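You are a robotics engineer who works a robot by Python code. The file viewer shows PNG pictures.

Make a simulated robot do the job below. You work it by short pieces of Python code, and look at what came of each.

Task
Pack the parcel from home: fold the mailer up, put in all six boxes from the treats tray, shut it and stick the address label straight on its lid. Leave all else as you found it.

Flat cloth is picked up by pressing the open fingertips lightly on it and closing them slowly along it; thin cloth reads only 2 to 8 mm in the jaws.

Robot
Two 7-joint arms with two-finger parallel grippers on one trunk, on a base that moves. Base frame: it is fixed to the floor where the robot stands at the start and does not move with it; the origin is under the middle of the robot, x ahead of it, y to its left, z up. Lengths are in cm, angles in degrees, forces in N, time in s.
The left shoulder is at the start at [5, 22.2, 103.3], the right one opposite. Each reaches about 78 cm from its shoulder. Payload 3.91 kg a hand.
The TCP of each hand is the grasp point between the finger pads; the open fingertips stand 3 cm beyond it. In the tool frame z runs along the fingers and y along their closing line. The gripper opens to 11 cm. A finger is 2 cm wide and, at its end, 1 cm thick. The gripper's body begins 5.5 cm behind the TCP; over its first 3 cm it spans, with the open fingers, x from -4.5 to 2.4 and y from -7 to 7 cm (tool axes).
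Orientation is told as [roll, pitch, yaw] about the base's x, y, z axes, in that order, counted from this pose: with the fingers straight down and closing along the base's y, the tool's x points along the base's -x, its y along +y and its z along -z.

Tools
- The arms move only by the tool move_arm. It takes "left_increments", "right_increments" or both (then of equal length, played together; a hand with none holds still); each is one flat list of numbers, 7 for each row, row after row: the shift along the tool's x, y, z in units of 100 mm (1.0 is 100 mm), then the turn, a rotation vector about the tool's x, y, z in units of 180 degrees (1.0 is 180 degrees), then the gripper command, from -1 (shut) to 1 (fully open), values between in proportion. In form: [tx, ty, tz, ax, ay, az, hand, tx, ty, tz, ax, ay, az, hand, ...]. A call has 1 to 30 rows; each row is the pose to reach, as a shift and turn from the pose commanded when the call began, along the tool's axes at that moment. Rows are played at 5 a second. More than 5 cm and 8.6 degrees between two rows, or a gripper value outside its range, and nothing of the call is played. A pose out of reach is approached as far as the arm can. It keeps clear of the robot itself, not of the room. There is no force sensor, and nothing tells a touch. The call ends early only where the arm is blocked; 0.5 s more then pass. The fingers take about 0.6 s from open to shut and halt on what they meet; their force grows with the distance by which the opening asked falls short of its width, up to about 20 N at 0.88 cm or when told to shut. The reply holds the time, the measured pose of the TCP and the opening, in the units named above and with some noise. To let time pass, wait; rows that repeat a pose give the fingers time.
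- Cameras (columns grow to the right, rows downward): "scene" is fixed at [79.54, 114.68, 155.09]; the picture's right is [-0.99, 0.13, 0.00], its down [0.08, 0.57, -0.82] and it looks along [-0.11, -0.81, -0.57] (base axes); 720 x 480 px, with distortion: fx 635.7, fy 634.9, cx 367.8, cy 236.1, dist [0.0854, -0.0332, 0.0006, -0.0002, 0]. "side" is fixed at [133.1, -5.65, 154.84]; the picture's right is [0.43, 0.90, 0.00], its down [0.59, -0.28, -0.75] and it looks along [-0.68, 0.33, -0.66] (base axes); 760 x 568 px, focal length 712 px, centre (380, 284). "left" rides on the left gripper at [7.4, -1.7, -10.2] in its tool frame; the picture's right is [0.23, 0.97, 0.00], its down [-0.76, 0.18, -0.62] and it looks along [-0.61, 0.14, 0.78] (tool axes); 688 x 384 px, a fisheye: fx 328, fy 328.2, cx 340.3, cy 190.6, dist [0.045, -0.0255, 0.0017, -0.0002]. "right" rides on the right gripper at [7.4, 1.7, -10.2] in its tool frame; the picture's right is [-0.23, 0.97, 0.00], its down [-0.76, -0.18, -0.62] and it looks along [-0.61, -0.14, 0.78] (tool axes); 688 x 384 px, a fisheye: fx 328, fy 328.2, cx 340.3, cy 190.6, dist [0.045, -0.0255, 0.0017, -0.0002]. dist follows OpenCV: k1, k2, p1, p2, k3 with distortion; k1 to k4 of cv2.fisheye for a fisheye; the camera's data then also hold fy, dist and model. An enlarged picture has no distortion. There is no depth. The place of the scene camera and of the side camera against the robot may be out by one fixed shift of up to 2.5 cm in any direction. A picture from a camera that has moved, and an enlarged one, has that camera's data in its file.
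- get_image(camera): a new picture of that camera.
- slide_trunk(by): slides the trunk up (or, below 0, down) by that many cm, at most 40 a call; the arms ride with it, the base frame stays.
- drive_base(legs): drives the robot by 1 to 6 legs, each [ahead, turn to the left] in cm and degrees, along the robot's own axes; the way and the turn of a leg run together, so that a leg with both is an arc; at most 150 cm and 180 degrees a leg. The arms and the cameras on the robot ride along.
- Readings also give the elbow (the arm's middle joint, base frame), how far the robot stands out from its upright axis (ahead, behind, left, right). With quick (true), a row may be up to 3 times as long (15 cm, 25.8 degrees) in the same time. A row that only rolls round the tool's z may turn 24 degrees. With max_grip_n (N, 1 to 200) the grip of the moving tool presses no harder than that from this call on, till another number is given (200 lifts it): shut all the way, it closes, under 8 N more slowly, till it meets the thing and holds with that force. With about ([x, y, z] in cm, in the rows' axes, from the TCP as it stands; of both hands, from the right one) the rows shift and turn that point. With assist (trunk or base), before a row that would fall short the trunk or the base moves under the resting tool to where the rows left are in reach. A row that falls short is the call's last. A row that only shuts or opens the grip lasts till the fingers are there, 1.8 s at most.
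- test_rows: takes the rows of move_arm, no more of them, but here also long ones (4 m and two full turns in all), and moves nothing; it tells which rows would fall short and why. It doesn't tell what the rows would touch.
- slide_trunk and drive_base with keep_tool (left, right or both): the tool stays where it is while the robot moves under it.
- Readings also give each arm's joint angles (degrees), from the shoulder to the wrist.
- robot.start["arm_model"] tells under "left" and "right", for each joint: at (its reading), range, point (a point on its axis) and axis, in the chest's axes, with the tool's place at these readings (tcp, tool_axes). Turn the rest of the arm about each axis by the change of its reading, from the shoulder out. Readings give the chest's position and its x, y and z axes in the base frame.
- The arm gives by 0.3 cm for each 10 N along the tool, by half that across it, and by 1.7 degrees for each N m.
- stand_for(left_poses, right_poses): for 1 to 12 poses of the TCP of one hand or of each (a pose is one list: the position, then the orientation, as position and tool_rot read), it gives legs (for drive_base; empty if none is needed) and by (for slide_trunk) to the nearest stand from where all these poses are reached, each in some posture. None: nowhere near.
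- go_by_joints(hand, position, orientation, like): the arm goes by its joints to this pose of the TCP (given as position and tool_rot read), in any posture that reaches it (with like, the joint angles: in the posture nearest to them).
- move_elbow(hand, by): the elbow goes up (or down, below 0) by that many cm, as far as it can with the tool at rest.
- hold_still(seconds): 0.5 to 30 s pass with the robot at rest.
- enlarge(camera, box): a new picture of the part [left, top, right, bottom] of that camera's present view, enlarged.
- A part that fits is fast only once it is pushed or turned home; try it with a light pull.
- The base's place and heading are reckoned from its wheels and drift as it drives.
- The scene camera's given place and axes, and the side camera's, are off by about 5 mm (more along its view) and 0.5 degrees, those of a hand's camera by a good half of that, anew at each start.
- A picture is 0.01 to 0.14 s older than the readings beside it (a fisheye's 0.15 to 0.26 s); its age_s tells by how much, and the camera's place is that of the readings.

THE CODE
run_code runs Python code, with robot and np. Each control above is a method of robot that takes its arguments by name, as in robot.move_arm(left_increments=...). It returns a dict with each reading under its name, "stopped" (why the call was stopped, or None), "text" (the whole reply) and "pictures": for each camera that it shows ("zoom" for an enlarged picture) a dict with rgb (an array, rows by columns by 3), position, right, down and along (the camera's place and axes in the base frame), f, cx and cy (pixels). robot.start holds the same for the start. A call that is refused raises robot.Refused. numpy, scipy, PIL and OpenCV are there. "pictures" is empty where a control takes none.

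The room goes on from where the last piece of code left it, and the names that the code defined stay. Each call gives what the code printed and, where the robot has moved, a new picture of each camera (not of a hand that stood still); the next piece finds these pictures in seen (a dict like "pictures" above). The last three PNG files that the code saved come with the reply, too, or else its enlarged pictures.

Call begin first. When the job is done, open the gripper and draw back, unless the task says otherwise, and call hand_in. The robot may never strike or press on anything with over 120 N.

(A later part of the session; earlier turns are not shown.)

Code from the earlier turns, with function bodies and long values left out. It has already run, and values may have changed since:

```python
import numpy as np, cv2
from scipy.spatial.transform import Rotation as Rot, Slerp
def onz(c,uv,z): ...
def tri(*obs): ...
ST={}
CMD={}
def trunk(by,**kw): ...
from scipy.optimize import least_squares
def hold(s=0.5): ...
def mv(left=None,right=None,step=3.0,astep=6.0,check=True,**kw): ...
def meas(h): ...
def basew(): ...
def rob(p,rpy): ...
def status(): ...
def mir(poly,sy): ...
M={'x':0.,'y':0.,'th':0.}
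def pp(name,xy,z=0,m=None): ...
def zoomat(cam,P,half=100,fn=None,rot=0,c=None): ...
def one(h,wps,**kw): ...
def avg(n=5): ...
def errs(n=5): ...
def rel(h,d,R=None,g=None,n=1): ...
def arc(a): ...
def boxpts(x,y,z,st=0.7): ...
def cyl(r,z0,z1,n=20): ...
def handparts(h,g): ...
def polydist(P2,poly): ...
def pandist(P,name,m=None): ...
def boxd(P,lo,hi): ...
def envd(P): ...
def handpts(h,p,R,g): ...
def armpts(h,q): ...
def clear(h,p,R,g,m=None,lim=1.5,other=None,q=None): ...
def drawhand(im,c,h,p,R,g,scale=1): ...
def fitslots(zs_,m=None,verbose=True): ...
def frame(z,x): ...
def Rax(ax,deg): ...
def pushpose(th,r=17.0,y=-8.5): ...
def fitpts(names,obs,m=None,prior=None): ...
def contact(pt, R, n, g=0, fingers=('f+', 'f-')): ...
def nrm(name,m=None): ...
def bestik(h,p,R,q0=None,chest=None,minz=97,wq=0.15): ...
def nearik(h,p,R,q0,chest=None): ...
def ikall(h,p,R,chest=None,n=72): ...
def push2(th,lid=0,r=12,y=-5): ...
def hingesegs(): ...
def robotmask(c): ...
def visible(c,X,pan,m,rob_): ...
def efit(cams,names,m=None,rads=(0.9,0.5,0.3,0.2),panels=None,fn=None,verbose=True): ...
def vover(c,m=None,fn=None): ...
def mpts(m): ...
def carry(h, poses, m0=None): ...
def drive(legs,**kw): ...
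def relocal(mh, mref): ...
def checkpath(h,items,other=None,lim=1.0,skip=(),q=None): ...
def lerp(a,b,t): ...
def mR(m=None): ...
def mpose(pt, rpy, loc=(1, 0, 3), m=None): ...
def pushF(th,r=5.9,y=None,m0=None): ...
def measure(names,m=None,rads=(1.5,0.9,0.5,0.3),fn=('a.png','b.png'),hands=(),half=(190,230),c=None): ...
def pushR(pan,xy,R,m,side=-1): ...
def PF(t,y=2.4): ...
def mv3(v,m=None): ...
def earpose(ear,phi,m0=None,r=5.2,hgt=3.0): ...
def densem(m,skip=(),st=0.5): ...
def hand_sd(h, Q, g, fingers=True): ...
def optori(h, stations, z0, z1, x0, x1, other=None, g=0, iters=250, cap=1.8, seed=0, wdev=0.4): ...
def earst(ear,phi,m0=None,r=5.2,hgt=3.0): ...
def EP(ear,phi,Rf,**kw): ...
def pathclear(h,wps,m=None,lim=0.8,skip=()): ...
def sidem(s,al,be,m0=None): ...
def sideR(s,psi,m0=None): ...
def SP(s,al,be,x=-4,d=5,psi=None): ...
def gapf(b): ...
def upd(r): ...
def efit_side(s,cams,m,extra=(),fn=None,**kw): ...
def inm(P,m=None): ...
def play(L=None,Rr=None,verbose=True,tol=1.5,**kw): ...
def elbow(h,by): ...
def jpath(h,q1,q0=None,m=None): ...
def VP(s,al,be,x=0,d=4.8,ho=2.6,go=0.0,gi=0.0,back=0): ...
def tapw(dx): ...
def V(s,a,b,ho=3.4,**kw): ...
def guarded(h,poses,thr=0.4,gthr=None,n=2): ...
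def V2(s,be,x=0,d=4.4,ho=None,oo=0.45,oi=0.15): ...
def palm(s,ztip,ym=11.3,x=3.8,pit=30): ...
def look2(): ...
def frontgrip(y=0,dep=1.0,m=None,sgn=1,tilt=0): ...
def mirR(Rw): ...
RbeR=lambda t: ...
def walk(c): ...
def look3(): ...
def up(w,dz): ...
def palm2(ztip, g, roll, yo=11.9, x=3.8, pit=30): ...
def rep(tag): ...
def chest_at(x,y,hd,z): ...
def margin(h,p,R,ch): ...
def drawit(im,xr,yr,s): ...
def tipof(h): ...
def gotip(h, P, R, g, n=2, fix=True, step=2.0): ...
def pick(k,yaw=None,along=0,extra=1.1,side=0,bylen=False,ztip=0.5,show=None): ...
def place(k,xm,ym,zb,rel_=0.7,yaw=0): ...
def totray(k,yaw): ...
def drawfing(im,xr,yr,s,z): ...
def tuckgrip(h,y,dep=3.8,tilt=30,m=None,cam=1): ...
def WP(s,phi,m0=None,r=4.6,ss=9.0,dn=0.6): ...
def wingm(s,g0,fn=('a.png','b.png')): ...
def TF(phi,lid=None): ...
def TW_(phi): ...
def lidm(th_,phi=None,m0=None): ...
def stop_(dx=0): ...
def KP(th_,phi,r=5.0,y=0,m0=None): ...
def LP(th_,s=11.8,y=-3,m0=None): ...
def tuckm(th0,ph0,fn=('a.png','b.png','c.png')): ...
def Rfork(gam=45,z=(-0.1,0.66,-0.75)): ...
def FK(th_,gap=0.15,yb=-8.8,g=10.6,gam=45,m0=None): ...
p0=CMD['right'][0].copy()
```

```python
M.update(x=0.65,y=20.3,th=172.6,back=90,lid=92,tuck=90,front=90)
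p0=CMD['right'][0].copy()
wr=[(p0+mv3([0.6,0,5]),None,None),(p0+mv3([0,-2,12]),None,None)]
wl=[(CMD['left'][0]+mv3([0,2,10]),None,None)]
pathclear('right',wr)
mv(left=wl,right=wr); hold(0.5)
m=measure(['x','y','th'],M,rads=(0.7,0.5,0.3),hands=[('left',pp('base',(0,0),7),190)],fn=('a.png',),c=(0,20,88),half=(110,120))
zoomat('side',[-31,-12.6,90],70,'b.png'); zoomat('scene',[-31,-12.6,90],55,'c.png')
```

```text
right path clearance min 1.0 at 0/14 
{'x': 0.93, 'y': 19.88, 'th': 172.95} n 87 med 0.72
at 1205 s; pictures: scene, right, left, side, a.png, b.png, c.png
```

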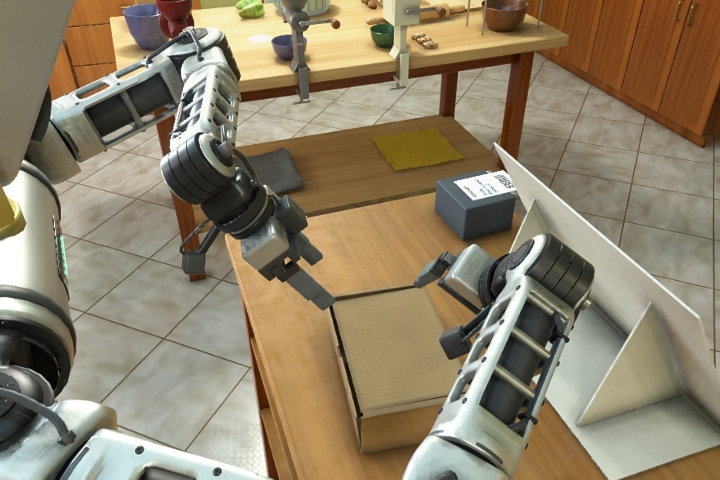

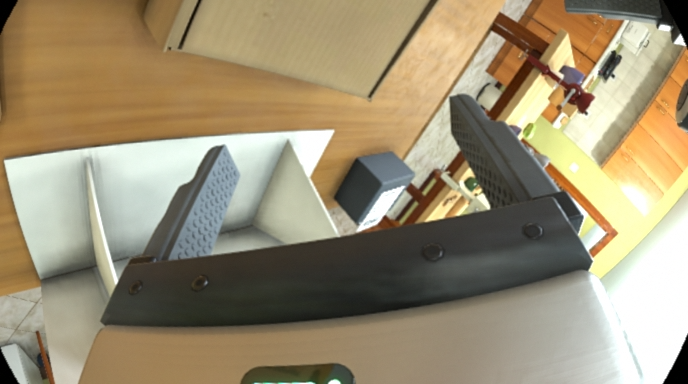

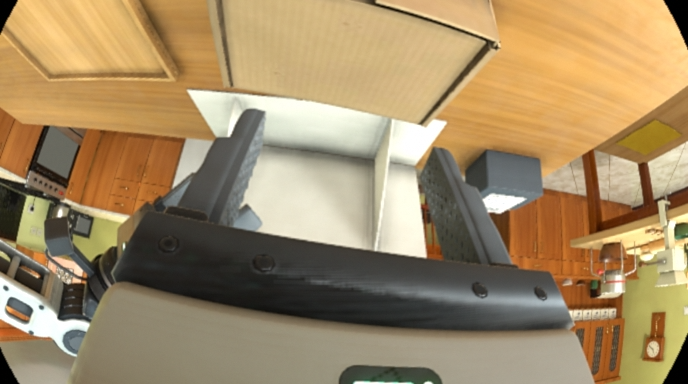

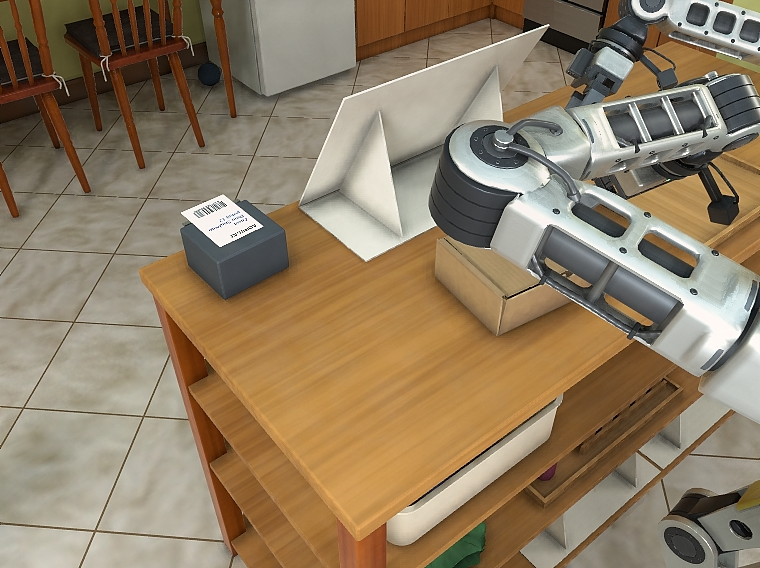

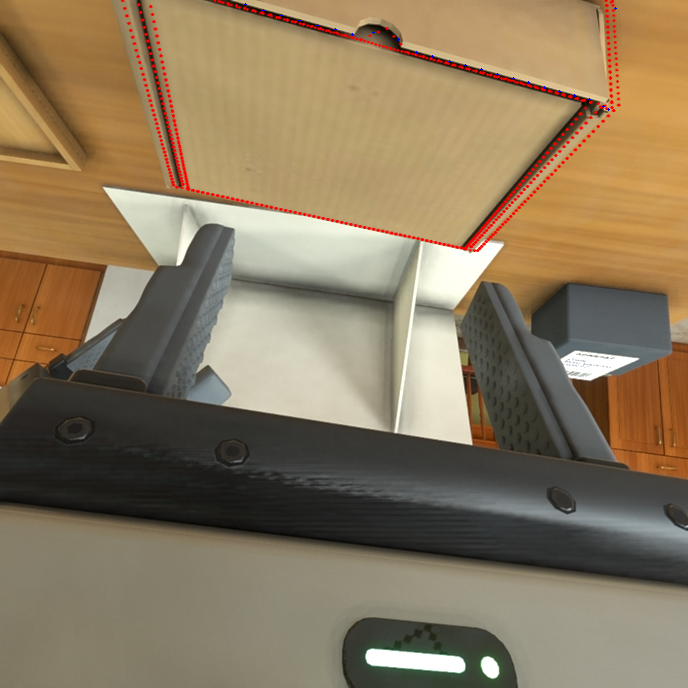

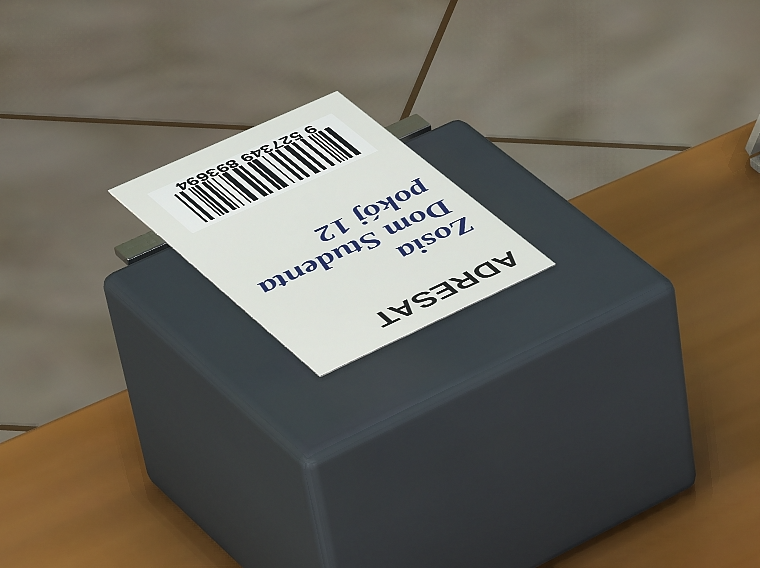

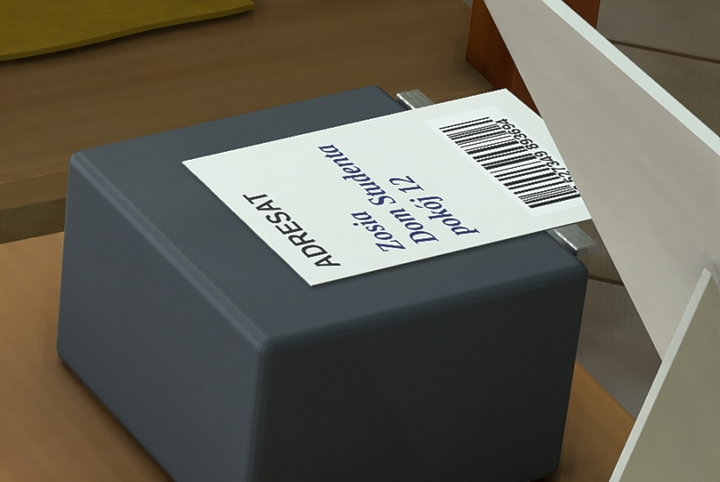

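```python
cs=zoomat('side',[-31,-12.6,90],70); cc=zoomat('scene',[-31,-12.6,90],55)
A1,e1=tri((cs,(320,376)),(cc,(182,161))); A2,e2=tri((cs,(555,265)),(cc,(310,286))); B1,e3=tri((cs,(108,189)),(cc,(505,88)))
print(A1,e1,A2,e2,B1,e3); B2=onz(cs,(337,91),B1[2]); print(B2)
print('len',np.linalg.norm(A1-B1),np.linalg.norm(A2-B2),'wid',np.linalg.norm(A1-A2),np.linalg.norm(B1-B2),'dir',np.degrees(np.arctan2(*(A1+A2-B1-B2)[[1,0]])))
print('bar',onz(cs,(114,248),A1[2]-0.1),onz(cs,(417,114),A1[2]-0.1))
print(ST['stands out'], [ (j['range']) for j in robot.start['arm_model']['left']['joints']] if 'joints' in robot.start['arm_model']['left'] else robot.start['arm_model']['left'])
import time
def Rend(hd,pitch,cam):
    # fingers along heading hd, pitched down; closing line upright; cam=+1: camera on the hand's left
    h=np.radians(hd); p=np.radians(pitch)
    return frame((np.cos(h)*np.cos(p),np.sin(h)*np.cos(p),-np.sin(p)),cam*np.array([-np.sin(h),np.cos(h),0]))
for cam in(1,-1):
  for bx in(-5,-15,-25,-35):
    print('cam',cam,'bx',bx,[(hd,cz,round(margin('left',np.array([-39,-12.6,91.8]),Rend(0,0,cam),chest_at(bx,-61,hd,cz)))) for hd in(70,90) for cz in(105,113,121)])
```

```text
[-26.76 -16.68  91.48] 0.035652524906086364 [-27.15  -9.14  91.45] 0.025653782360249955 [-38.12 -17.26  91.46] 0.019399624825596373
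[-38.42  -9.75  91.46]
len 11.374779202747744 11.288442796413872 wid 7.550073247286424 7.519839637893078 dir 2.990769424831163
bar [-35.53 -18.37  91.38] [-36.04  -8.44  91.38]
[57.2, 29.3, 35.2, 48.3] {'at': [-13.65, 131.29, 40.99, 115.89, -44.92, 89.46, -134.15], 'range': [[-66.0, 170.0], [-23.0, 147.0], [-147.0, 147.0], [2.0, 144.0], [-164.0, 164.0], [-115.0, 115.0], [-172.0, 172.0]], 'point': [[5.0, 15.78, 0.0], [5.0, 22.22, 0.0], [6.39, 28.93, 5.72], [11.33, 43.72, 19.68], [18.77, 38.08, 21.01], [32.42, 24.03, 20.83], [32.42, 24.03, 15.33]], 'axis': [[0.0, -1.0, 0.0], [0.9718, 0.0, -0.236], [-0.1557, -0.7514, -0.6412], [0.5036, 0.4981, -0.7059], [-0.6965, 0.7175, 0.0094], [0.7175, 0.6965, 0.0002], [-0.0001, -0.0001, 1.0]], 'slides': [False, False, False, False, False, False, False], 'tcp': [32.42, 24.03, 1.83], 'tool_axes': [[-1.0, -0.0001, -0.0001], [-0.0001, 1.0, 0.0001], [0.0001, 0.0001, -1.0]]}
cam 1 bx -5 [(70, 105, 18), (70, 113, 14), (70, 121, 5), (90, 105, 16), (90, 113, 8), (90, 121, -99)]
cam 1 bx -15 [(70, 105, 37), (70, 113, 35), (70, 121, 30), (90, 105, 36), (90, 113, 32), (90, 121, 23)]
cam 1 bx -25 [(70, 105, 45), (70, 113, 53), (70, 121, 47), (90, 105, 53), (90, 113, 49), (90, 121, 41)]
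cam 1 bx -35 [(70, 105, 40), (70, 113, 49), (70, 121, 62), (90, 105, 57), (90, 113, 60), (90, 121, 53)]
cam -1 bx -5 [(70, 105, 17), (70, 113, 14), (70, 121, 5), (90, 105, 15), (90, 113, 8), (90, 121, -99)]
cam -1 bx -15 [(70, 105, 32), (70, 113, 28), (70, 121, 30), (90, 105, 20), (90, 113, 26), (90, 121, 23)]
cam -1 bx -25 [(70, 105, 22), (70, 113, 34), (70, 121, 42), (90, 105, 21), (90, 113, 26), (90, 121, 32)]
cam -1 bx -35 [(70, 105, 25), (70, 113, 35), (70, 121, 42), (90, 105, 26), (90, 113, 32), (90, 121, 38)]
at 1205 s; pictures: 1691_zoom.png, 1692_zoom.png
```

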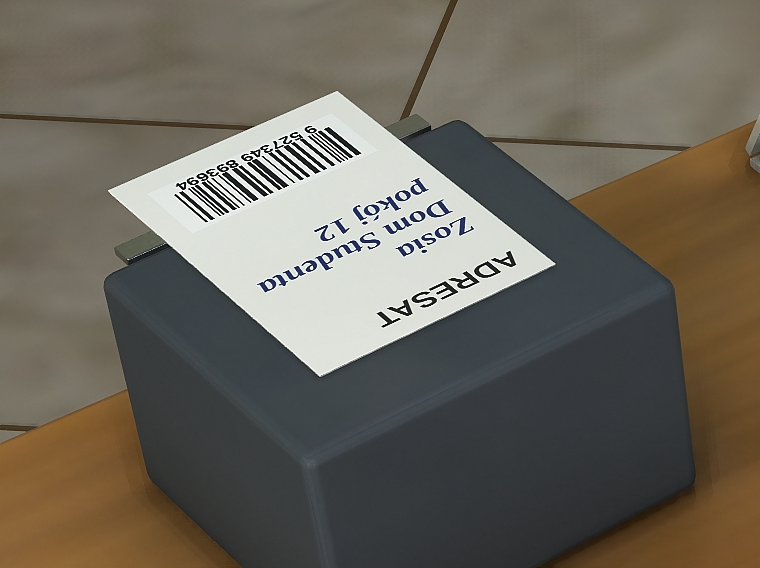

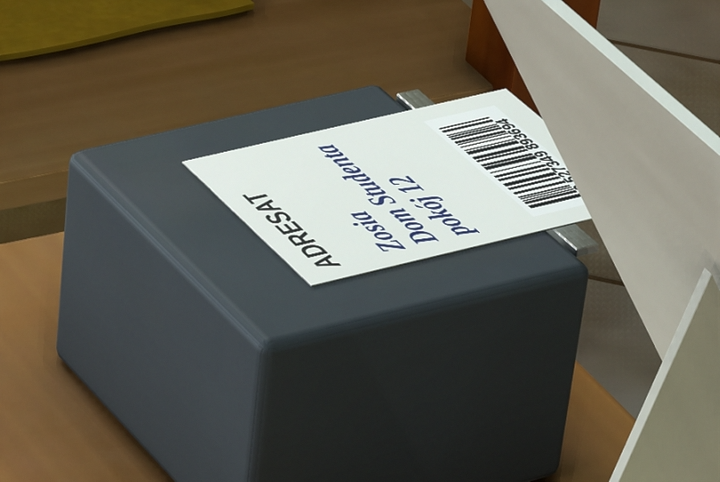

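```python
LAB={'A1':A1,'A2':A2,'B1':B1,'B2':B2}
for px,py in[(-3,-3),(2,-3),(-3,2)]:
  for th_ in(60,75,90,105):
    m=dict(M,x=px,y=py,th=th_); out=[]
    for bx in(-15,-5,5):
        ch=chest_at(bx,-61,90,113)
        pl=pp('base',(-7,-2.1),10,m); Rl=Rend(th_,12,1)
        Rr_=mR(m)@frame((0.35,0.45,-0.82),(-0.6,-0.8,0)); pr=pp('base',(4,-2.1),7.5,m)-3*Rr_[:,2]
        w=pl-19*Rl[:,2]
        out.append((bx,round(margin('left',pl,Rl,ch)),round(margin('right',pr,Rr_,ch)),'wr',round(np.hypot(w[0]-bx,w[1]+61))))
    print(px,py,th_,out)
```

```text
-3 -3 60 [(-15, 36, 54, 'wr', 35), (-5, 33, 50, 'wr', 36), (5, 27, 33, 'wr', 40)]
-3 -3 75 [(-15, 25, 56, 'wr', 34), (-5, 36, 50, 'wr', 33), (5, 26, 34, 'wr', 35)]
-3 -3 90 [(-15, 12, 56, 'wr', 35), (-5, 26, 48, 'wr', 33), (5, 30, 32, 'wr', 33)]
-3 -3 105 [(-15, -4, 50, 'wr', 40), (-5, 15, 43, 'wr', 35), (5, 16, 26, 'wr', 34)]
2 -3 60 [(-15, 27, 55, 'wr', 35), (-5, 38, 54, 'wr', 35), (5, 29, 42, 'wr', 37)]
2 -3 75 [(-15, 15, 58, 'wr', 35), (-5, 34, 58, 'wr', 33), (5, 30, 43, 'wr', 34)]
2 -3 90 [(-15, 1, 56, 'wr', 38), (-5, 21, 55, 'wr', 34), (5, 27, 41, 'wr', 32)]
2 -3 105 [(-15, -22, 49, 'wr', 42), (-5, 8, 49, 'wr', 37), (5, 15, 35, 'wr', 34)]
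-3 2 60 [(-15, 35, 58, 'wr', 40), (-5, 44, 44, 'wr', 41), (5, 38, 27, 'wr', 44)]
-3 2 75 [(-15, 23, 55, 'wr', 38), (-5, 42, 42, 'wr', 38), (5, 36, 26, 'wr', 40)]
-3 2 90 [(-15, 10, 48, 'wr', 40), (-5, 30, 38, 'wr', 38), (5, 41, 19, 'wr', 38)]
-3 2 105 [(-15, -9, 22, 'wr', 44), (-5, 16, 15, 'wr', 40), (5, 23, -99, 'wr', 39)]
at 1205 s; pictures: none, as the robot has not moved
```

```python
M.update(x=0.75,y=20.15,th=172.7)
def backpush(m,gap=0.0,cam=1,tilt=8,y=-4.5,z=3.5,g=10):
    t=np.radians(tilt); R=mR(m)@frame((-np.sin(t),0,-np.cos(t)),(-cam,0,0))
    return contact(pp('base',(7.85+gap,y),z,m),R,mv3([-1,0,0],m),g),R
def arc(m,r,dth,n):
    c=pp('base',(0,r),0,m)[:2]; v=np.array([m['x'],m['y']])-c; o=[]
    for a in np.linspace(0,dth,n+1)[1:]:
        s_,c_=np.sin(np.radians(a)),np.cos(np.radians(a)); w=c+[c_*v[0]-s_*v[1],s_*v[0]+c_*v[1]]
        o.append(dict(m,x=w[0],y=w[1],th=m['th']+a))
    return o
ms=[dict(M)]+arc(M,7.5,-105,7)
e=dict(ms[-1]); d=mv3([-11,0,0],e); ms.append(dict(e,x=e['x']+d[0],y=e['y']+d[1]))
print([(round(m['x'],1),round(m['y'],1),round(m['th'])) for m in ms])
status()
for cam in(1,-1):
    print('cam',cam); checkpath('right',[(round(m['th']),)+backpush(m,cam=cam)+(10,m) for m in ms],lim=2.0,skip=('f+-','f--'))
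```

```text
[(0.8, 20.1, 173), (np.float64(2.6), np.float64(19.6), 158), (np.float64(4.3), np.float64(18.7), 143), (np.float64(5.7), np.float64(17.3), 128), (np.float64(6.7), np.float64(15.6), 113), (np.float64(7.2), np.float64(13.7), 98), (np.float64(7.2), np.float64(11.8), 83), (np.float64(6.7), np.float64(9.9), 68), (np.float64(2.6), np.float64(-0.3), 68)]
left p [ 12.15  18.79 106.52] rpy [  0.3 -35.  172.5] open 8.02 err [-0.03  0.06 -0.15] J [103.6, 18.0, -88.3, 125.9, 69.2, -91.5, 96.5] elb [ 18. -11. 123.]
right p [ -4.09  30.44 105.07] rpy [  35.1  -24.3 -148. ] open 10.61 err [-0.02 -0.04 -0.21] J [80.1, 43.3, -68.6, 82.0, 112.9, -76.3, 0.8] elb [ 18.  60. 113.]
base [  48.91   21.03 -175.63] chest z 116.2 t 1205.2
cam 1
173 [-7.9 25.8 90.6] [ 84.   9. -92.  45.  94. -89.  47.] mg 26 elb [ 13.  43. 113.] []
158 [-4.2 27.3 90.6] [ 84.  20. -92.  65.  94. -86.  72.] mg 29 elb [ 13.  49. 113.] []
143 [-0.3 27.9 90.6] [ 83.  28. -92.  81.  92. -83.  95.] mg 32 elb [ 14.  53. 113.] []
128 [ 3.6 27.4 90.6] [ 82.  32. -92.  94.  90. -81. 118.] mg 34 elb [ 15.  55. 113.] []
113 [ 7.3 25.9 90.6] [ 81.  33. -92. 104.  86. -79. 142.] mg 30 elb [ 16.  56. 112.] []
98 [10.4 23.5 90.6] [ 76.  31. -87. 110.  79. -83. 165.] mg 7 elb [ 16.  54. 110.] []
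83 [12.9 20.4 90.6] [  42.   14.  -52.  113.   49. -114.  172.] mg 0 elb [21. 47. 95.] []
68 [14.4 16.7 90.6] [  32.   -1.  -46.  111.   30. -123.  179.] mg -8 elb [25. 40. 92.] []
68 [10.2  6.5 90.6] [  39.  -19.  -44.   84.   19. -115.  172.] mg 0 elb [25. 30. 96.] []
cam -1
173 [-7.9 25.8 90.6] [  83.    9.  -90.   45.   92.  -90. -133.] mg 25 elb [ 13.  43. 113.] ['cam-board 1.6']
158 [-4.2 27.3 90.6] [  82.   20.  -90.   65.   92.  -87. -108.] mg 28 elb [ 13.  49. 112.] []
143 [-0.3 27.9 90.6] [ 81.  28. -89.  81.  91. -85. -85.] mg 30 elb [ 14.  53. 112.] []
128 [ 3.6 27.4 90.6] [ 80.  32. -90.  94.  89. -82. -62.] mg 33 elb [ 15.  55. 112.] []
113 [ 7.3 25.9 90.6] [ 79.  33. -89. 104.  85. -81. -38.] mg 34 elb [ 16.  56. 111.] []
98 [10.4 23.5 90.6] [ 78.  31. -89. 110.  80. -81. -15.] mg 34 elb [ 15.  54. 111.] []
83 [12.9 20.4 90.6] [ 76.  26. -88. 113.  75. -83.   8.] mg 31 elb [ 15.  52. 109.] []
68 [14.4 16.7 90.6] [ 74.  18. -87. 111.  71. -86.  29.] mg 29 elb [ 14.  48. 108.] []
68 [10.2  6.5 90.6] [ 75.  -2. -86.  84.  72. -85.  21.] mg 21 elb [ 14.  38. 109.] []
at 1205 s; pictures: none, as the robot has not moved
```

```python
wl=[(np.array([16,-4,116.]),None,None)]
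pathclear('left',wl); one('left',wl)
p,R=backpush(M,gap=0.8,tilt=5)
wr=[(p+[0,0,13],R,10),(p,R,10,2)]
if pathclear('right',wr)>0.3:
    one('right',wr,step=2)
    ms=arc(M,7.5,-50,10)
    wr=[backpush(M,gap=0.0,tilt=5)+(10,2)]+[backpush(m,tilt=5)+(10,) for m in ms]
    one('right',wr,step=0.8,astep=3); hold(0.5)
    status()
    m=measure(['x','y','th'],ms[-1],rads=(2,1.2,0.7,0.4),fn=('a.png','b.png'),c=(5,17,88),half=(130,130)); print(ms[-1]['x'],ms[-1]['y'],ms[-1]['th'])
```

```text
left path clearance min 9.0 at 21/25 
right path clearance min 0.8 at 25/29 
left p [ 15.93  -3.95 116.05] rpy [  0.3 -35.  172.5] open 8.02 err [-0.07  0.05  0.05] J [109.9, 71.4, -70.0, 138.6, 94.1, -91.6, 56.9] elb [ 37. -30. 121.]
right p [ 5.2  26.86 90.55] rpy [ -0.5   5.4 123. ] open 10.02 err [ 0.22  0.01 -0.15] J [83.5, 31.8, -94.7, 97.9, 88.0, -79.9, 127.6] elb [ 15.  55. 113.]
base [  48.91   21.03 -175.63] chest z 116.48 t 1216.9
{'x': 7.76, 'y': 16.28, 'th': 135.56} n 30 med 0.06
6.108346300079667 16.762594084157186 122.69999999999999
at 1217 s; pictures: scene, right, left, side, a.png
```

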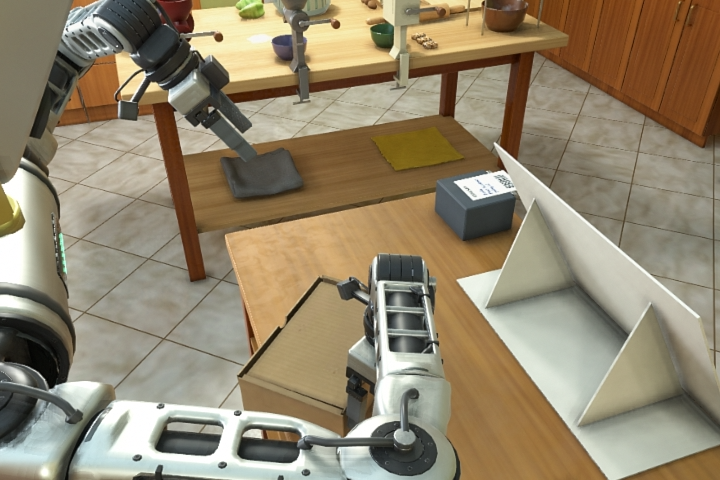

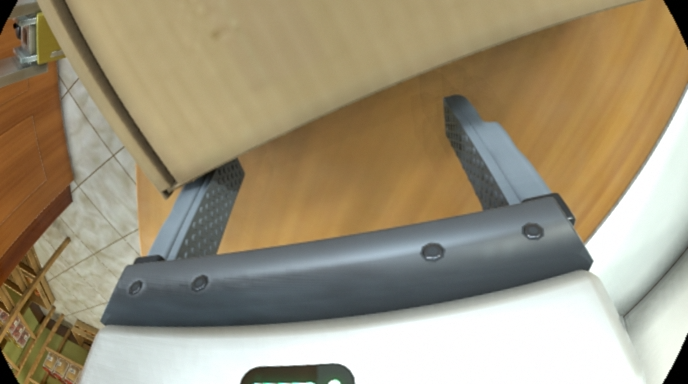

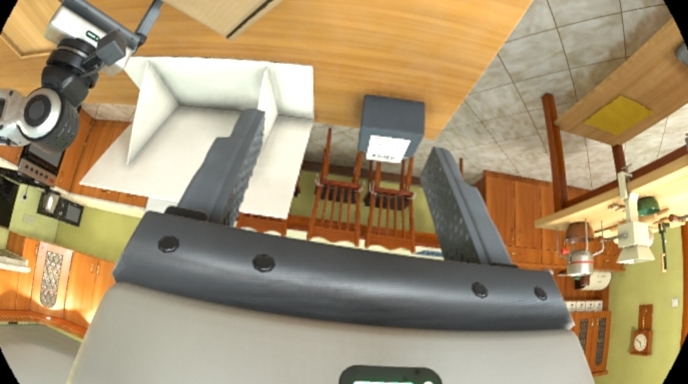

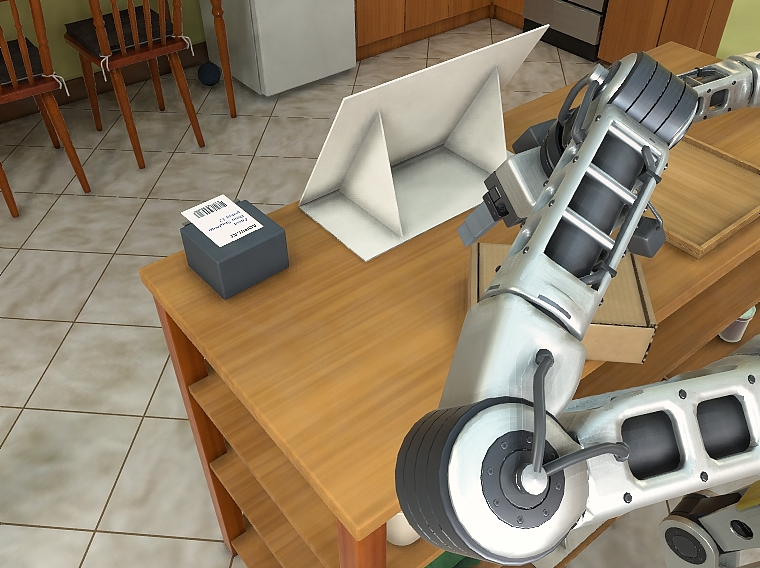

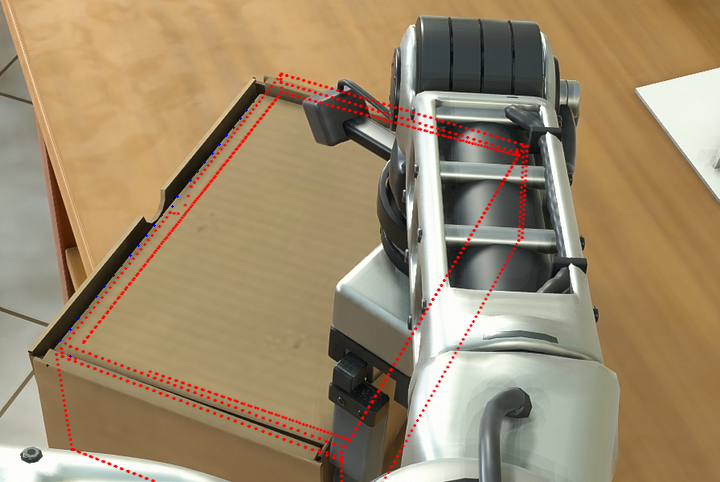

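```python
p0=CMD['right'][0].copy(); Rr_=CMD['right'][1]
one('right',[(p0+np.array([-0.7,0.7,0]),None,None),(p0+np.array([-0.7,0.7,12]),None,None),(p0+np.array([-2,0,18]),None,None)],step=2)
hold(0.5)
m=measure(['x','y','th'],dict(M,x=8.7,y=16.3,th=136),rads=(1.5,1.0,0.7,0.4),hands=[('right',np.array([8,16,91.]),190)],fn=('a.png','b.png','c.png'),c=(7,17,88),half=(130,130))
```

```text
{'x': 8.24, 'y': 15.63, 'th': 135.74} n 21 med 0.03
at 1220 s; pictures: scene, right, side, a.png, b.png
```

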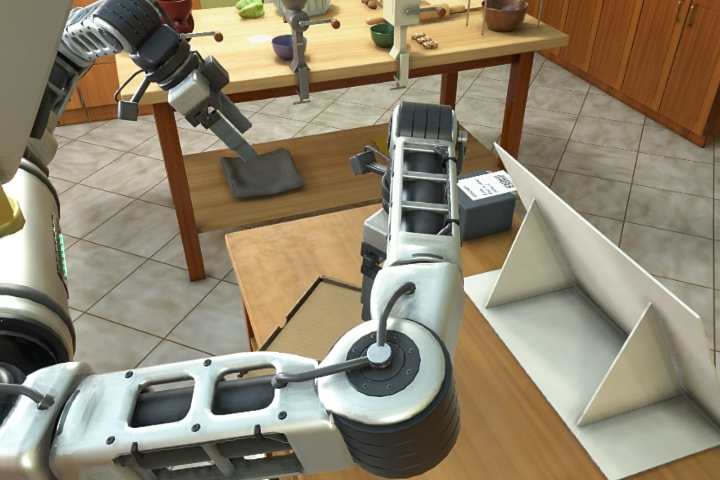

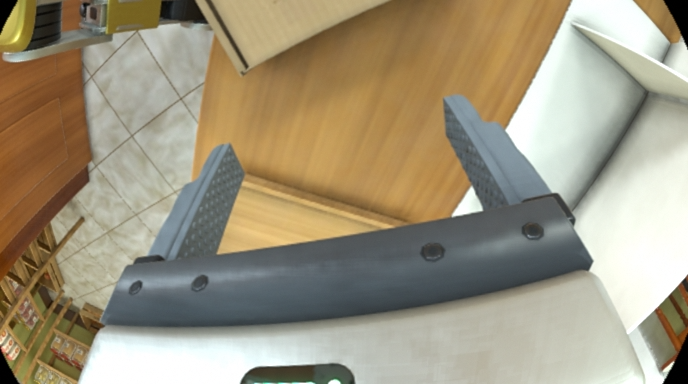

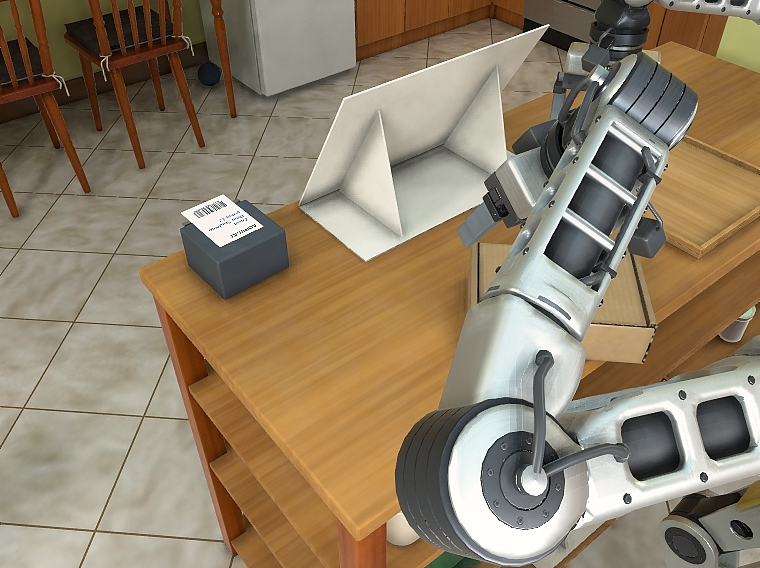

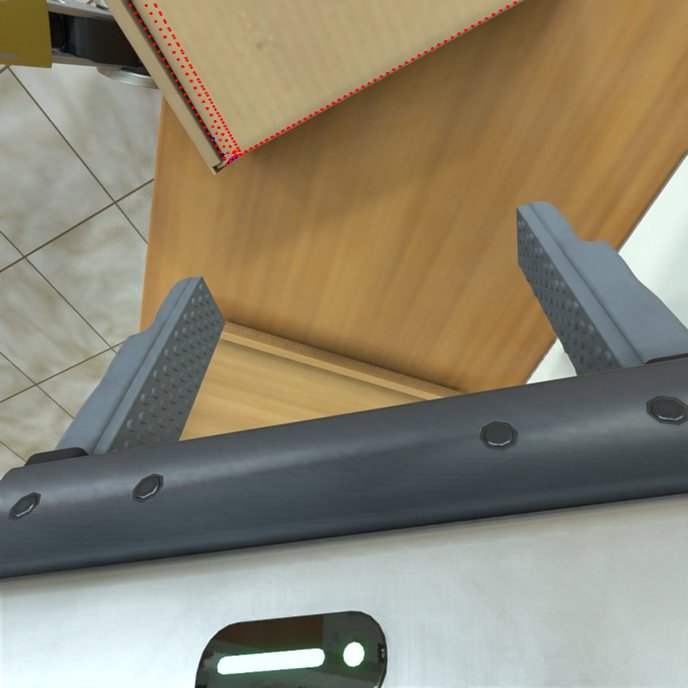

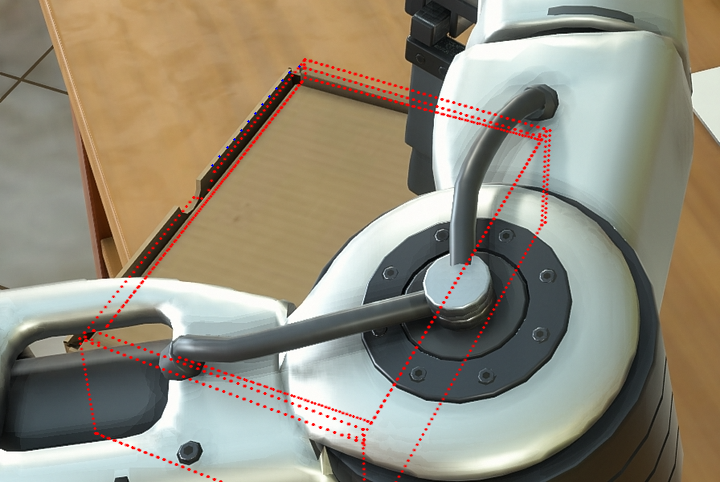

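```python
def cornerfit(obs,m):
    # obs: (camera, uv, mailer xy) of rim corners
    P=np.array([onz(c,uv,91.5)[:2] for c,uv,q in obs]); Q=np.array([q for c,uv,q in obs],float)
    def f(x):
        c_,s_=np.cos(np.radians(x[2])),np.sin(np.radians(x[2])); return (Q@np.array([[c_,s_],[-s_,c_]])+x[:2]-P).ravel()
    s=least_squares(f,[m['x'],m['y'],m['th']]); print(s.x,'res',s.fun.round(2)); return dict(m,x=float(s.x[0]),y=float(s.x[1]),th=float(s.x[2]))
m=cornerfit([(CAMS[1],(290,68),(-7.8,11.8)),(CAMS[1],(66,344),(-7.8,-11.8)),(CAMS[0],(215,173),(7.8,-11.8))],m)
M.update(m)
def sidepush(m,gap=0.0,cam=1,tilt=15,x=0,z=3.5,g=10,s=-1):
    t=np.radians(tilt); R=mR(m)@frame((0,-s*np.sin(t),-np.cos(t)),(0,-s*cam,0))
    return contact(pp('base',(x,s*(11.9+gap)),z,m),R,mv3([0,-s,0],m),g),R
def arc2(m,cxy,dth,n):
    c=pp('base',cxy,0,m)[:2]; v=np.array([m['x'],m['y']])-c; o=[]
    for a in np.linspace(0,dth,n+1)[1:]:
        s_,c_=np.sin(np.radians(a)),np.cos(np.radians(a)); w=c+[c_*v[0]-s_*v[1],s_*v[0]+c_*v[1]]
        o.append(dict(m,x=float(w[0]),y=float(w[1]),th=m['th']+a))
    return o
ms=[dict(M)]+arc2(M,(16,0),-42,3)
print([(round(m['x'],1),round(m['y'],1),round(m['th'])) for m in ms])
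for cam in(1,-1):
    print('cam',cam); checkpath('right',[(round(m['th']),)+sidepush(m,cam=cam,x=-1)+(10,m) for m in ms],lim=2.0,skip=('f+-','f--'))
status()
```

```text
[  8.98  16.25 136.  ] res [-0.19 -0.24  0.14  0.23  0.05  0.01]
[(9.0, 16.3, 136), (6.0, 13.8, 122), (2.4, 12.1, 108), (-1.4, 11.4, 94)]
cam 1
136 [19.2 25.4 90.4] [ 143.  -19. -155.  137.  172.   13.  177.] mg -8 elb [ 25.  31. 138.] []
122 [18.1 20.2 90.4] [ 130.   -7. -139.  128.   72.  -28.  -72.] mg 8 elb [ 19.  36. 134.] []
108 [15.7 15.4 90.4] [ 126.  -11. -134.  116.   89.  -35.  -74.] mg 12 elb [ 19.  34. 132.] []
94 [12.3 11.4 90.4] [ 120.  -14. -131.  101.  100.  -45.  -74.] mg 9 elb [ 17.  32. 129.] []
cam -1
136 [19.2 25.4 90.4] [  91.   34. -110.  137.   62.  -70.   67.] mg 7 elb [ 15.  56. 116.] []
122 [18.1 20.2 90.4] [  89.   21. -106.  128.   63.  -76.   84.] mg 16 elb [ 13.  49. 115.] []
108 [15.7 15.4 90.4] [  87.   11. -103.  116.   66.  -80.   95.] mg 28 elb [ 12.  44. 114.] []
94 [12.3 11.4 90.4] [  86.    2. -101.  101.   69.  -83.  102.] mg 25 elb [ 13.  40. 114.] []
left p [ 15.78  -4.02 115.88] rpy [  0.3 -35.  172.5] open 8.02 err [-0.22 -0.02 -0.12] J [109.9, 71.4, -70.0, 138.6, 94.1, -91.6, 56.9] elb [ 37. -30. 121.]
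right p [  3.1   26.92 108.52] rpy [ -0.5   5.5 122.8] open 10.03 err [ 0.13  0.06 -0.18] J [101.5, 29.1, -85.0, 89.9, 105.1, -97.9, 124.4] elb [ 15.  53. 122.]
base [  48.91   21.03 -175.63] chest z 116.32 t 1219.9
at 1220 s; pictures: none, as the robot has not moved
```

```python
p,R=sidepush(M,gap=0.8,cam=-1,tilt=3,x=-1)
ms=arc2(M,(17,0),-38,10)
checkpath('right',[('a',p+[0,0,12],R,10,M),('b',p,R,10,M)]+[(round(m['th']),)+sidepush(m,cam=-1,tilt=3,x=-1)+(10,m) for m in ms[4::5]],lim=2.0,skip=('f+-','f--'))
wr=[(p+[-3,0,14],R,10),(p+[0,0,7],R,10),(p,R,10,2)]
if pathclear('right',wr)>0.3:
    one('right',wr,step=2); print(meas('right')[0]-CMD['right'][0])
    wr=[sidepush(M,cam=-1,tilt=3,x=-1)+(10,2)]+[sidepush(m,cam=-1,tilt=3,x=-1)+(10,) for m in ms]
    one('right',wr,step=0.8,astep=3); hold(0.5)
    status()
    m=measure(['x','y','th'],ms[-1],rads=(2,1.2,0.7,0.4),fn=('a.png','b.png'),c=(0,12,88),half=(130,130)); print(ms[-1]['x'],ms[-1]['y'],ms[-1]['th'])
```

```text
a [ 19.3  25.5 102.7] [ 95.  31. -82. 131.  97. -93.  58.] mg 13 elb [ 15.  54. 119.] []
b [19.3 25.5 90.7] [ 81.  32. -97. 130.  74. -84.  58.] mg 14 elb [ 15.  55. 112.] []
117 [16.6 17.9 90.7] [ 80.  16. -94. 114.  76. -87.  76.] mg 28 elb [ 13.  47. 111.] []
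98 [12.2 12.1 90.7] [ 79.   5. -91.  95.  76. -89.  87.] mg 26 elb [ 13.  41. 111.] []
right path clearance min 0.6 at 37/41 [13.9 13.8 13.6 13.4 13.2 13.1 12.9 12.7 12.6 12.4 12.3 12.1 12.  11.8 11.6 11.5 11.3 11.2 11.  10.8 10.7 10.6 10.4 10.3 10.2 10.   9.2  8.3  7.5  6.7  5.8
  5.   4.1  3.3  2.4  1.5  0.8  0.6  0.6  0.6  0.6]
[ 0.14  0.12 -0.29]
left p [ 15.8   -3.99 115.9 ] rpy [  0.3 -35.  172.5] open 8.02 err [-0.2   0.01 -0.1 ] J [113.5, 71.5, -73.4, 138.3, 94.9, -90.8, 56.8] elb [ 38. -30. 121.]
right p [12.43 12.1  90.64] rpy [   0.4   -2.4 -172.1] open 10.05 err [ 0.25  0.05 -0.1 ] J [78.8, 5.1, -90.4, 94.8, 76.4, -89.0, 86.2] elb [ 13.  41. 110.]
base [  48.91   21.03 -175.63] chest z 116.02 t 1230.8
{'x': -1.04, 'y': 10.63, 'th': 100.76} n 46 med 1.1
-0.8806613073601053 11.224840279901276 98.00466996267286
at 1231 s; pictures: scene, right, side, a.png, b.png
```

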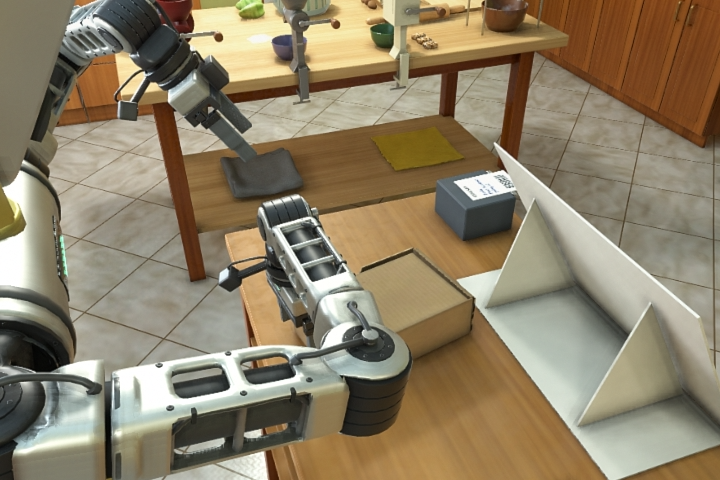

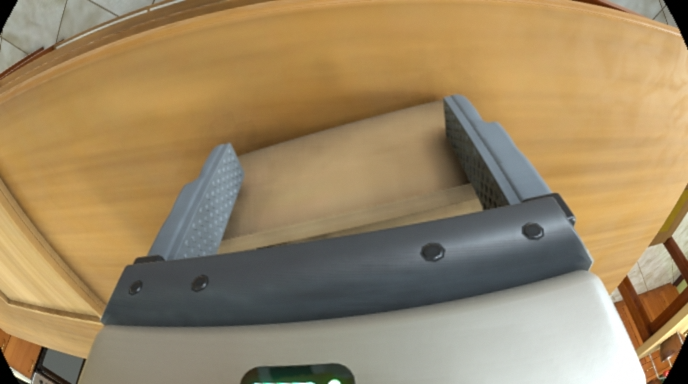

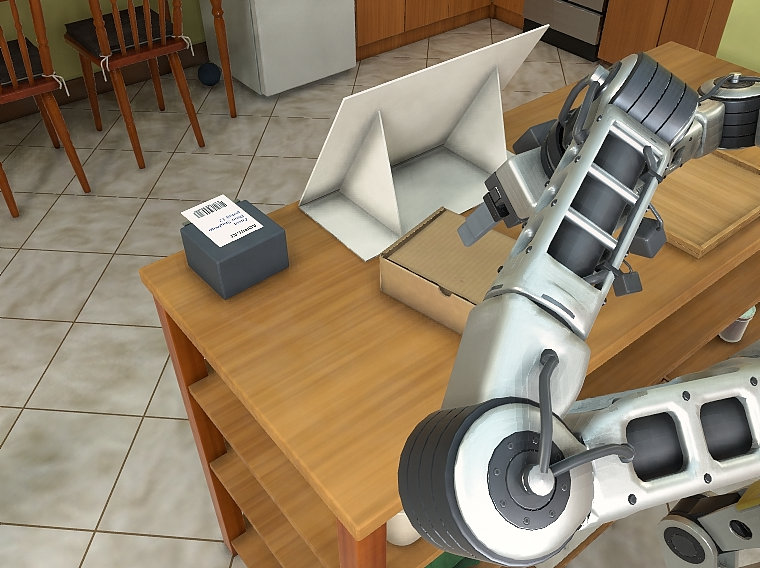

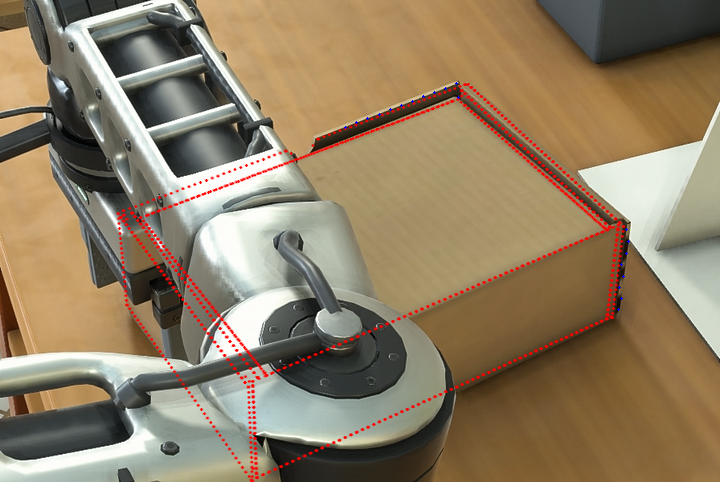

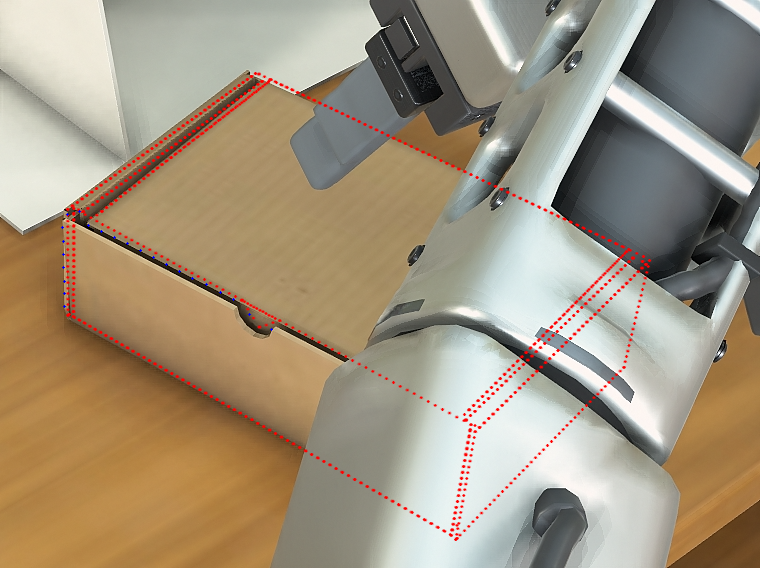

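```python
M.update(x=-1.05,y=10.65,th=100.7)
p0=CMD['right'][0].copy()
p,R=backpush(M,gap=0.9,cam=-1,tilt=5,y=-3)
ms=arc(M,21,-24,8); e=dict(ms[-1]); d=mv3([-2.5,0,0],e); ms.append(dict(e,x=e['x']+d[0],y=e['y']+d[1]))
checkpath('right',[('a',p+[0,0,10],R,10,M),('b',p,R,10,M)]+[(round(m['th']),)+backpush(m,cam=-1,tilt=5,y=-3)+(10,m) for m in ms[4::4]],lim=2.0,skip=('f+-','f--'))
wr=[(p0+[1,0.2,0],None,10),(p0+[1,0.2,9],None,10),(p+[0,0,9],R,10),(p,R,10,2)]
if pathclear('right',wr[1:])>-0.2:
    one('right',wr,step=2); print(meas('right')[0]-CMD['right'][0])
    wr=[backpush(M,cam=-1,tilt=5,y=-3)+(10,2)]+[backpush(m,cam=-1,tilt=5,y=-3)+(10,) for m in ms]
    one('right',wr,step=0.8,astep=3); hold(0.5)
    p0=CMD['right'][0].copy()
    one('right',[(p0+[0.3,1,0],None,10),(p0+[0.3,2,12],None,10),(p0+[8,18,26],None,10)])
    status()
    m=measure(['x','y','th'],ms[-1],rads=(2,1.2,0.7,0.4),fn=('a.png','b.png'),c=(-2,0,88),half=(130,130)); print(ms[-1]['x'],ms[-1]['y'],ms[-1]['th'])
```

```text
a [  0.   21.  100.7] [ 87.  18. -79.  81.  89. -95. -34.] mg 20 elb [ 13.  48. 115.] []
b [ 0.  21.  90.7] [ 78.  18. -84.  80.  81. -86. -36.] mg 29 elb [ 14.  48. 110.] []
86 [ 2.9 14.  90.7] [ 77.   8. -85.  78.  78. -86. -12.] mg 29 elb [ 13.  43. 110.] []
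77 [ 3.2  7.7 90.7] [ 77.  -4. -84.  65.  76. -86.  -4.] mg 19 elb [ 14.  36. 110.] []
right path clearance min -0.1 at 0/43 [-0.1 -0.   0.1  0.2  0.9  1.7  2.6  3.5  4.4  5.3  5.2  5.2  5.1  5.   4.9  4.9  4.9  4.9  4.9  4.9  4.9  5.   5.   5.   5.   5.   5.   5.   4.9  4.9  4.9
  5.   5.1  5.2  4.2  3.3  2.4  1.6  1.   0.9  0.9  0.9  0.9]
[ 0.04  0.14 -0.24]
left p [ 15.85  -3.91 115.93] rpy [  0.3 -35.  172.4] open 8.02 err [-0.15  0.09 -0.07] J [113.8, 71.5, -73.6, 138.3, 95.0, -90.8, 56.8] elb [ 38. -30. 121.]
right p [ 11.22  25.73 116.65] rpy [   0.7   -5.  -103. ] open 10.01 err [ 0.02  0.07 -0.05] J [111.4, 30.4, -77.9, 103.2, 114.2, -102.0, 5.9] elb [ 17.  54. 126.]
base [  48.92   21.03 -175.63] chest z 116.12 t 1245.4
{'x': -1.08, 'y': -0.96, 'th': 77.16} n 45 med 0.31
-1.823236742067325 -0.512990585990035 76.7
at 1245 s; pictures: scene, right, side, a.png
```

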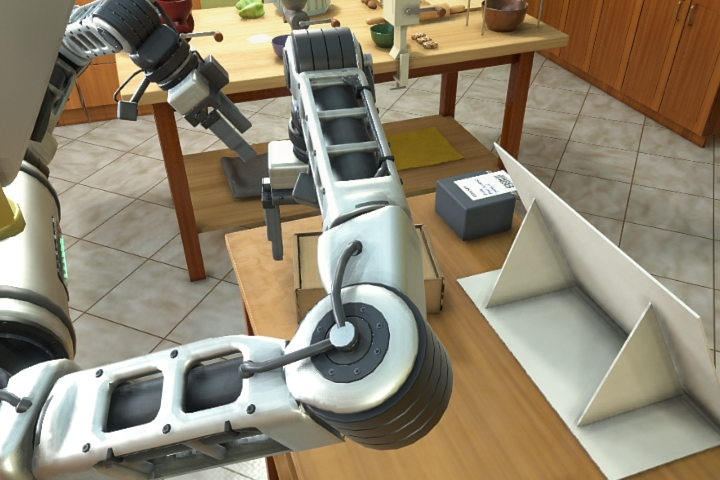

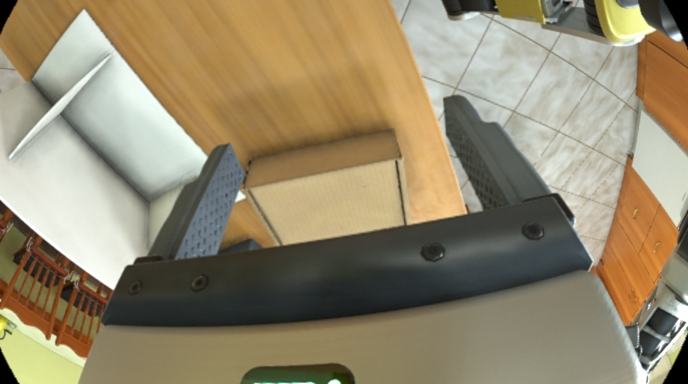

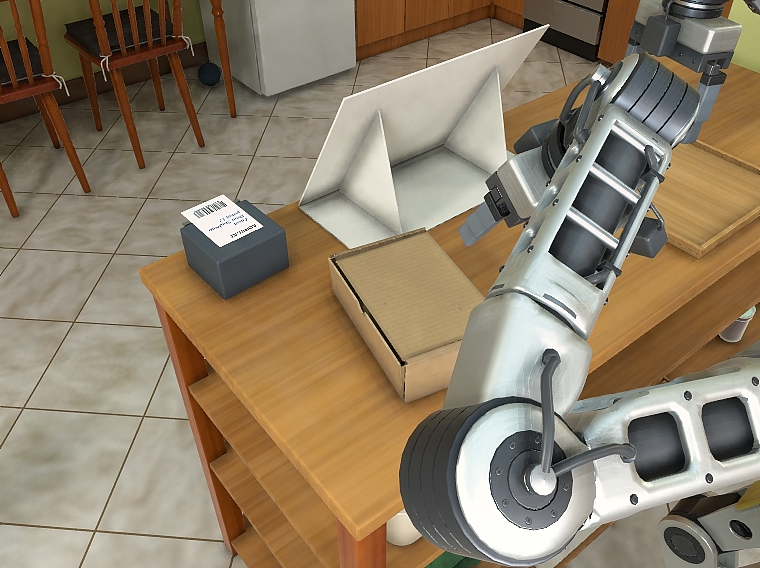

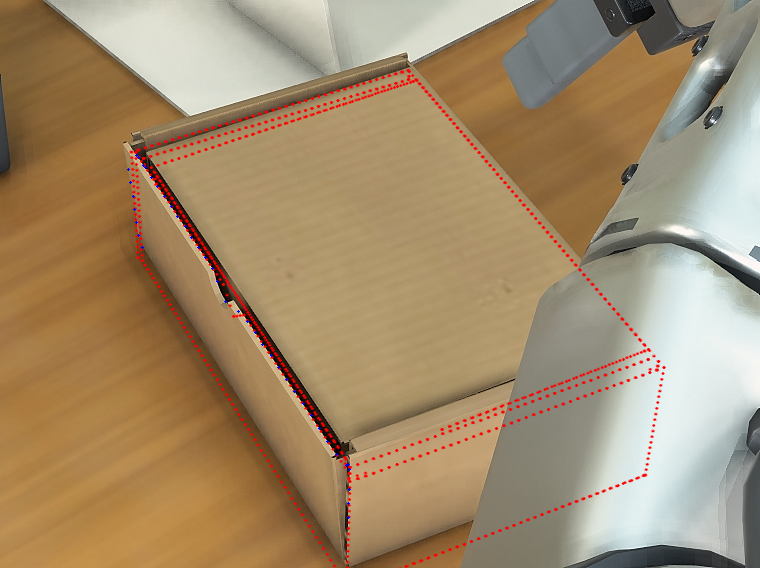

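```python
M.update(x=-1.9,y=-0.7,th=77)
trunk(7); drive([[-10,0]])
status()
for h,s in(('left',1),('right',-1)):
    for pos,rpy in[((40,20*s,122),(0,-70,0)),((42,16*s,124),(0,-85,0)),((45,18*s,120),(0,-50,0))]:
        p,R=rob(pos,rpy); Q,E,mg=ikall(h,p,R,n=72)
        x,y,hd=basew(); Rz=Rot.from_euler('z',hd,degrees=True).as_matrix(); El=(E-[x,y,0])@Rz
        ok=np.where(mg>12)[0]
        ok=ok[np.argsort(np.abs(El[ok,1]))]
        print(h,pos,rpy)
        for i in list(ok[:2])+list(ok[len(ok)//2:len(ok)//2+1]): print('   ',Q[i].round(0),El[i].round(0),round(mg[i]))
```

```text
stopped None chest [117.3, 61.98, 123.02] [-47.3, 1.0]
stopped None base W [  59.12   21.94 -175.43] out [43.8, 29.3, 56.0, 41.7]
left p [ 26.    -3.31 123.  ] rpy [  0.3 -35.  172.7] open 8.02 err [0. 0. 0.] J [112.6, 71.4, -72.1, 138.1, 95.0, -91.3, 56.8] elb [ 48. -29. 128.]
right p [ 21.34  26.35 123.54] rpy [   0.5   -4.9 -103. ] open 10.01 err [0. 0. 0.] J [112.0, 30.3, -78.5, 102.8, 114.7, -101.9, 5.6] elb [ 27.  55. 133.]
base [  59.12   21.94 -175.43] chest z 122.97 t 1248.2
left (40, 20, 122) (0, -70, 0)
left (42, 16, 124) (0, -85, 0)
left (45, 18, 120) (0, -50, 0)
right (40, -20, 122) (0, -70, 0)
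right (42, -16, 124) (0, -85, 0)
right (45, -18, 120) (0, -50, 0)
at 1248 s; pictures: scene, right, left, side
```

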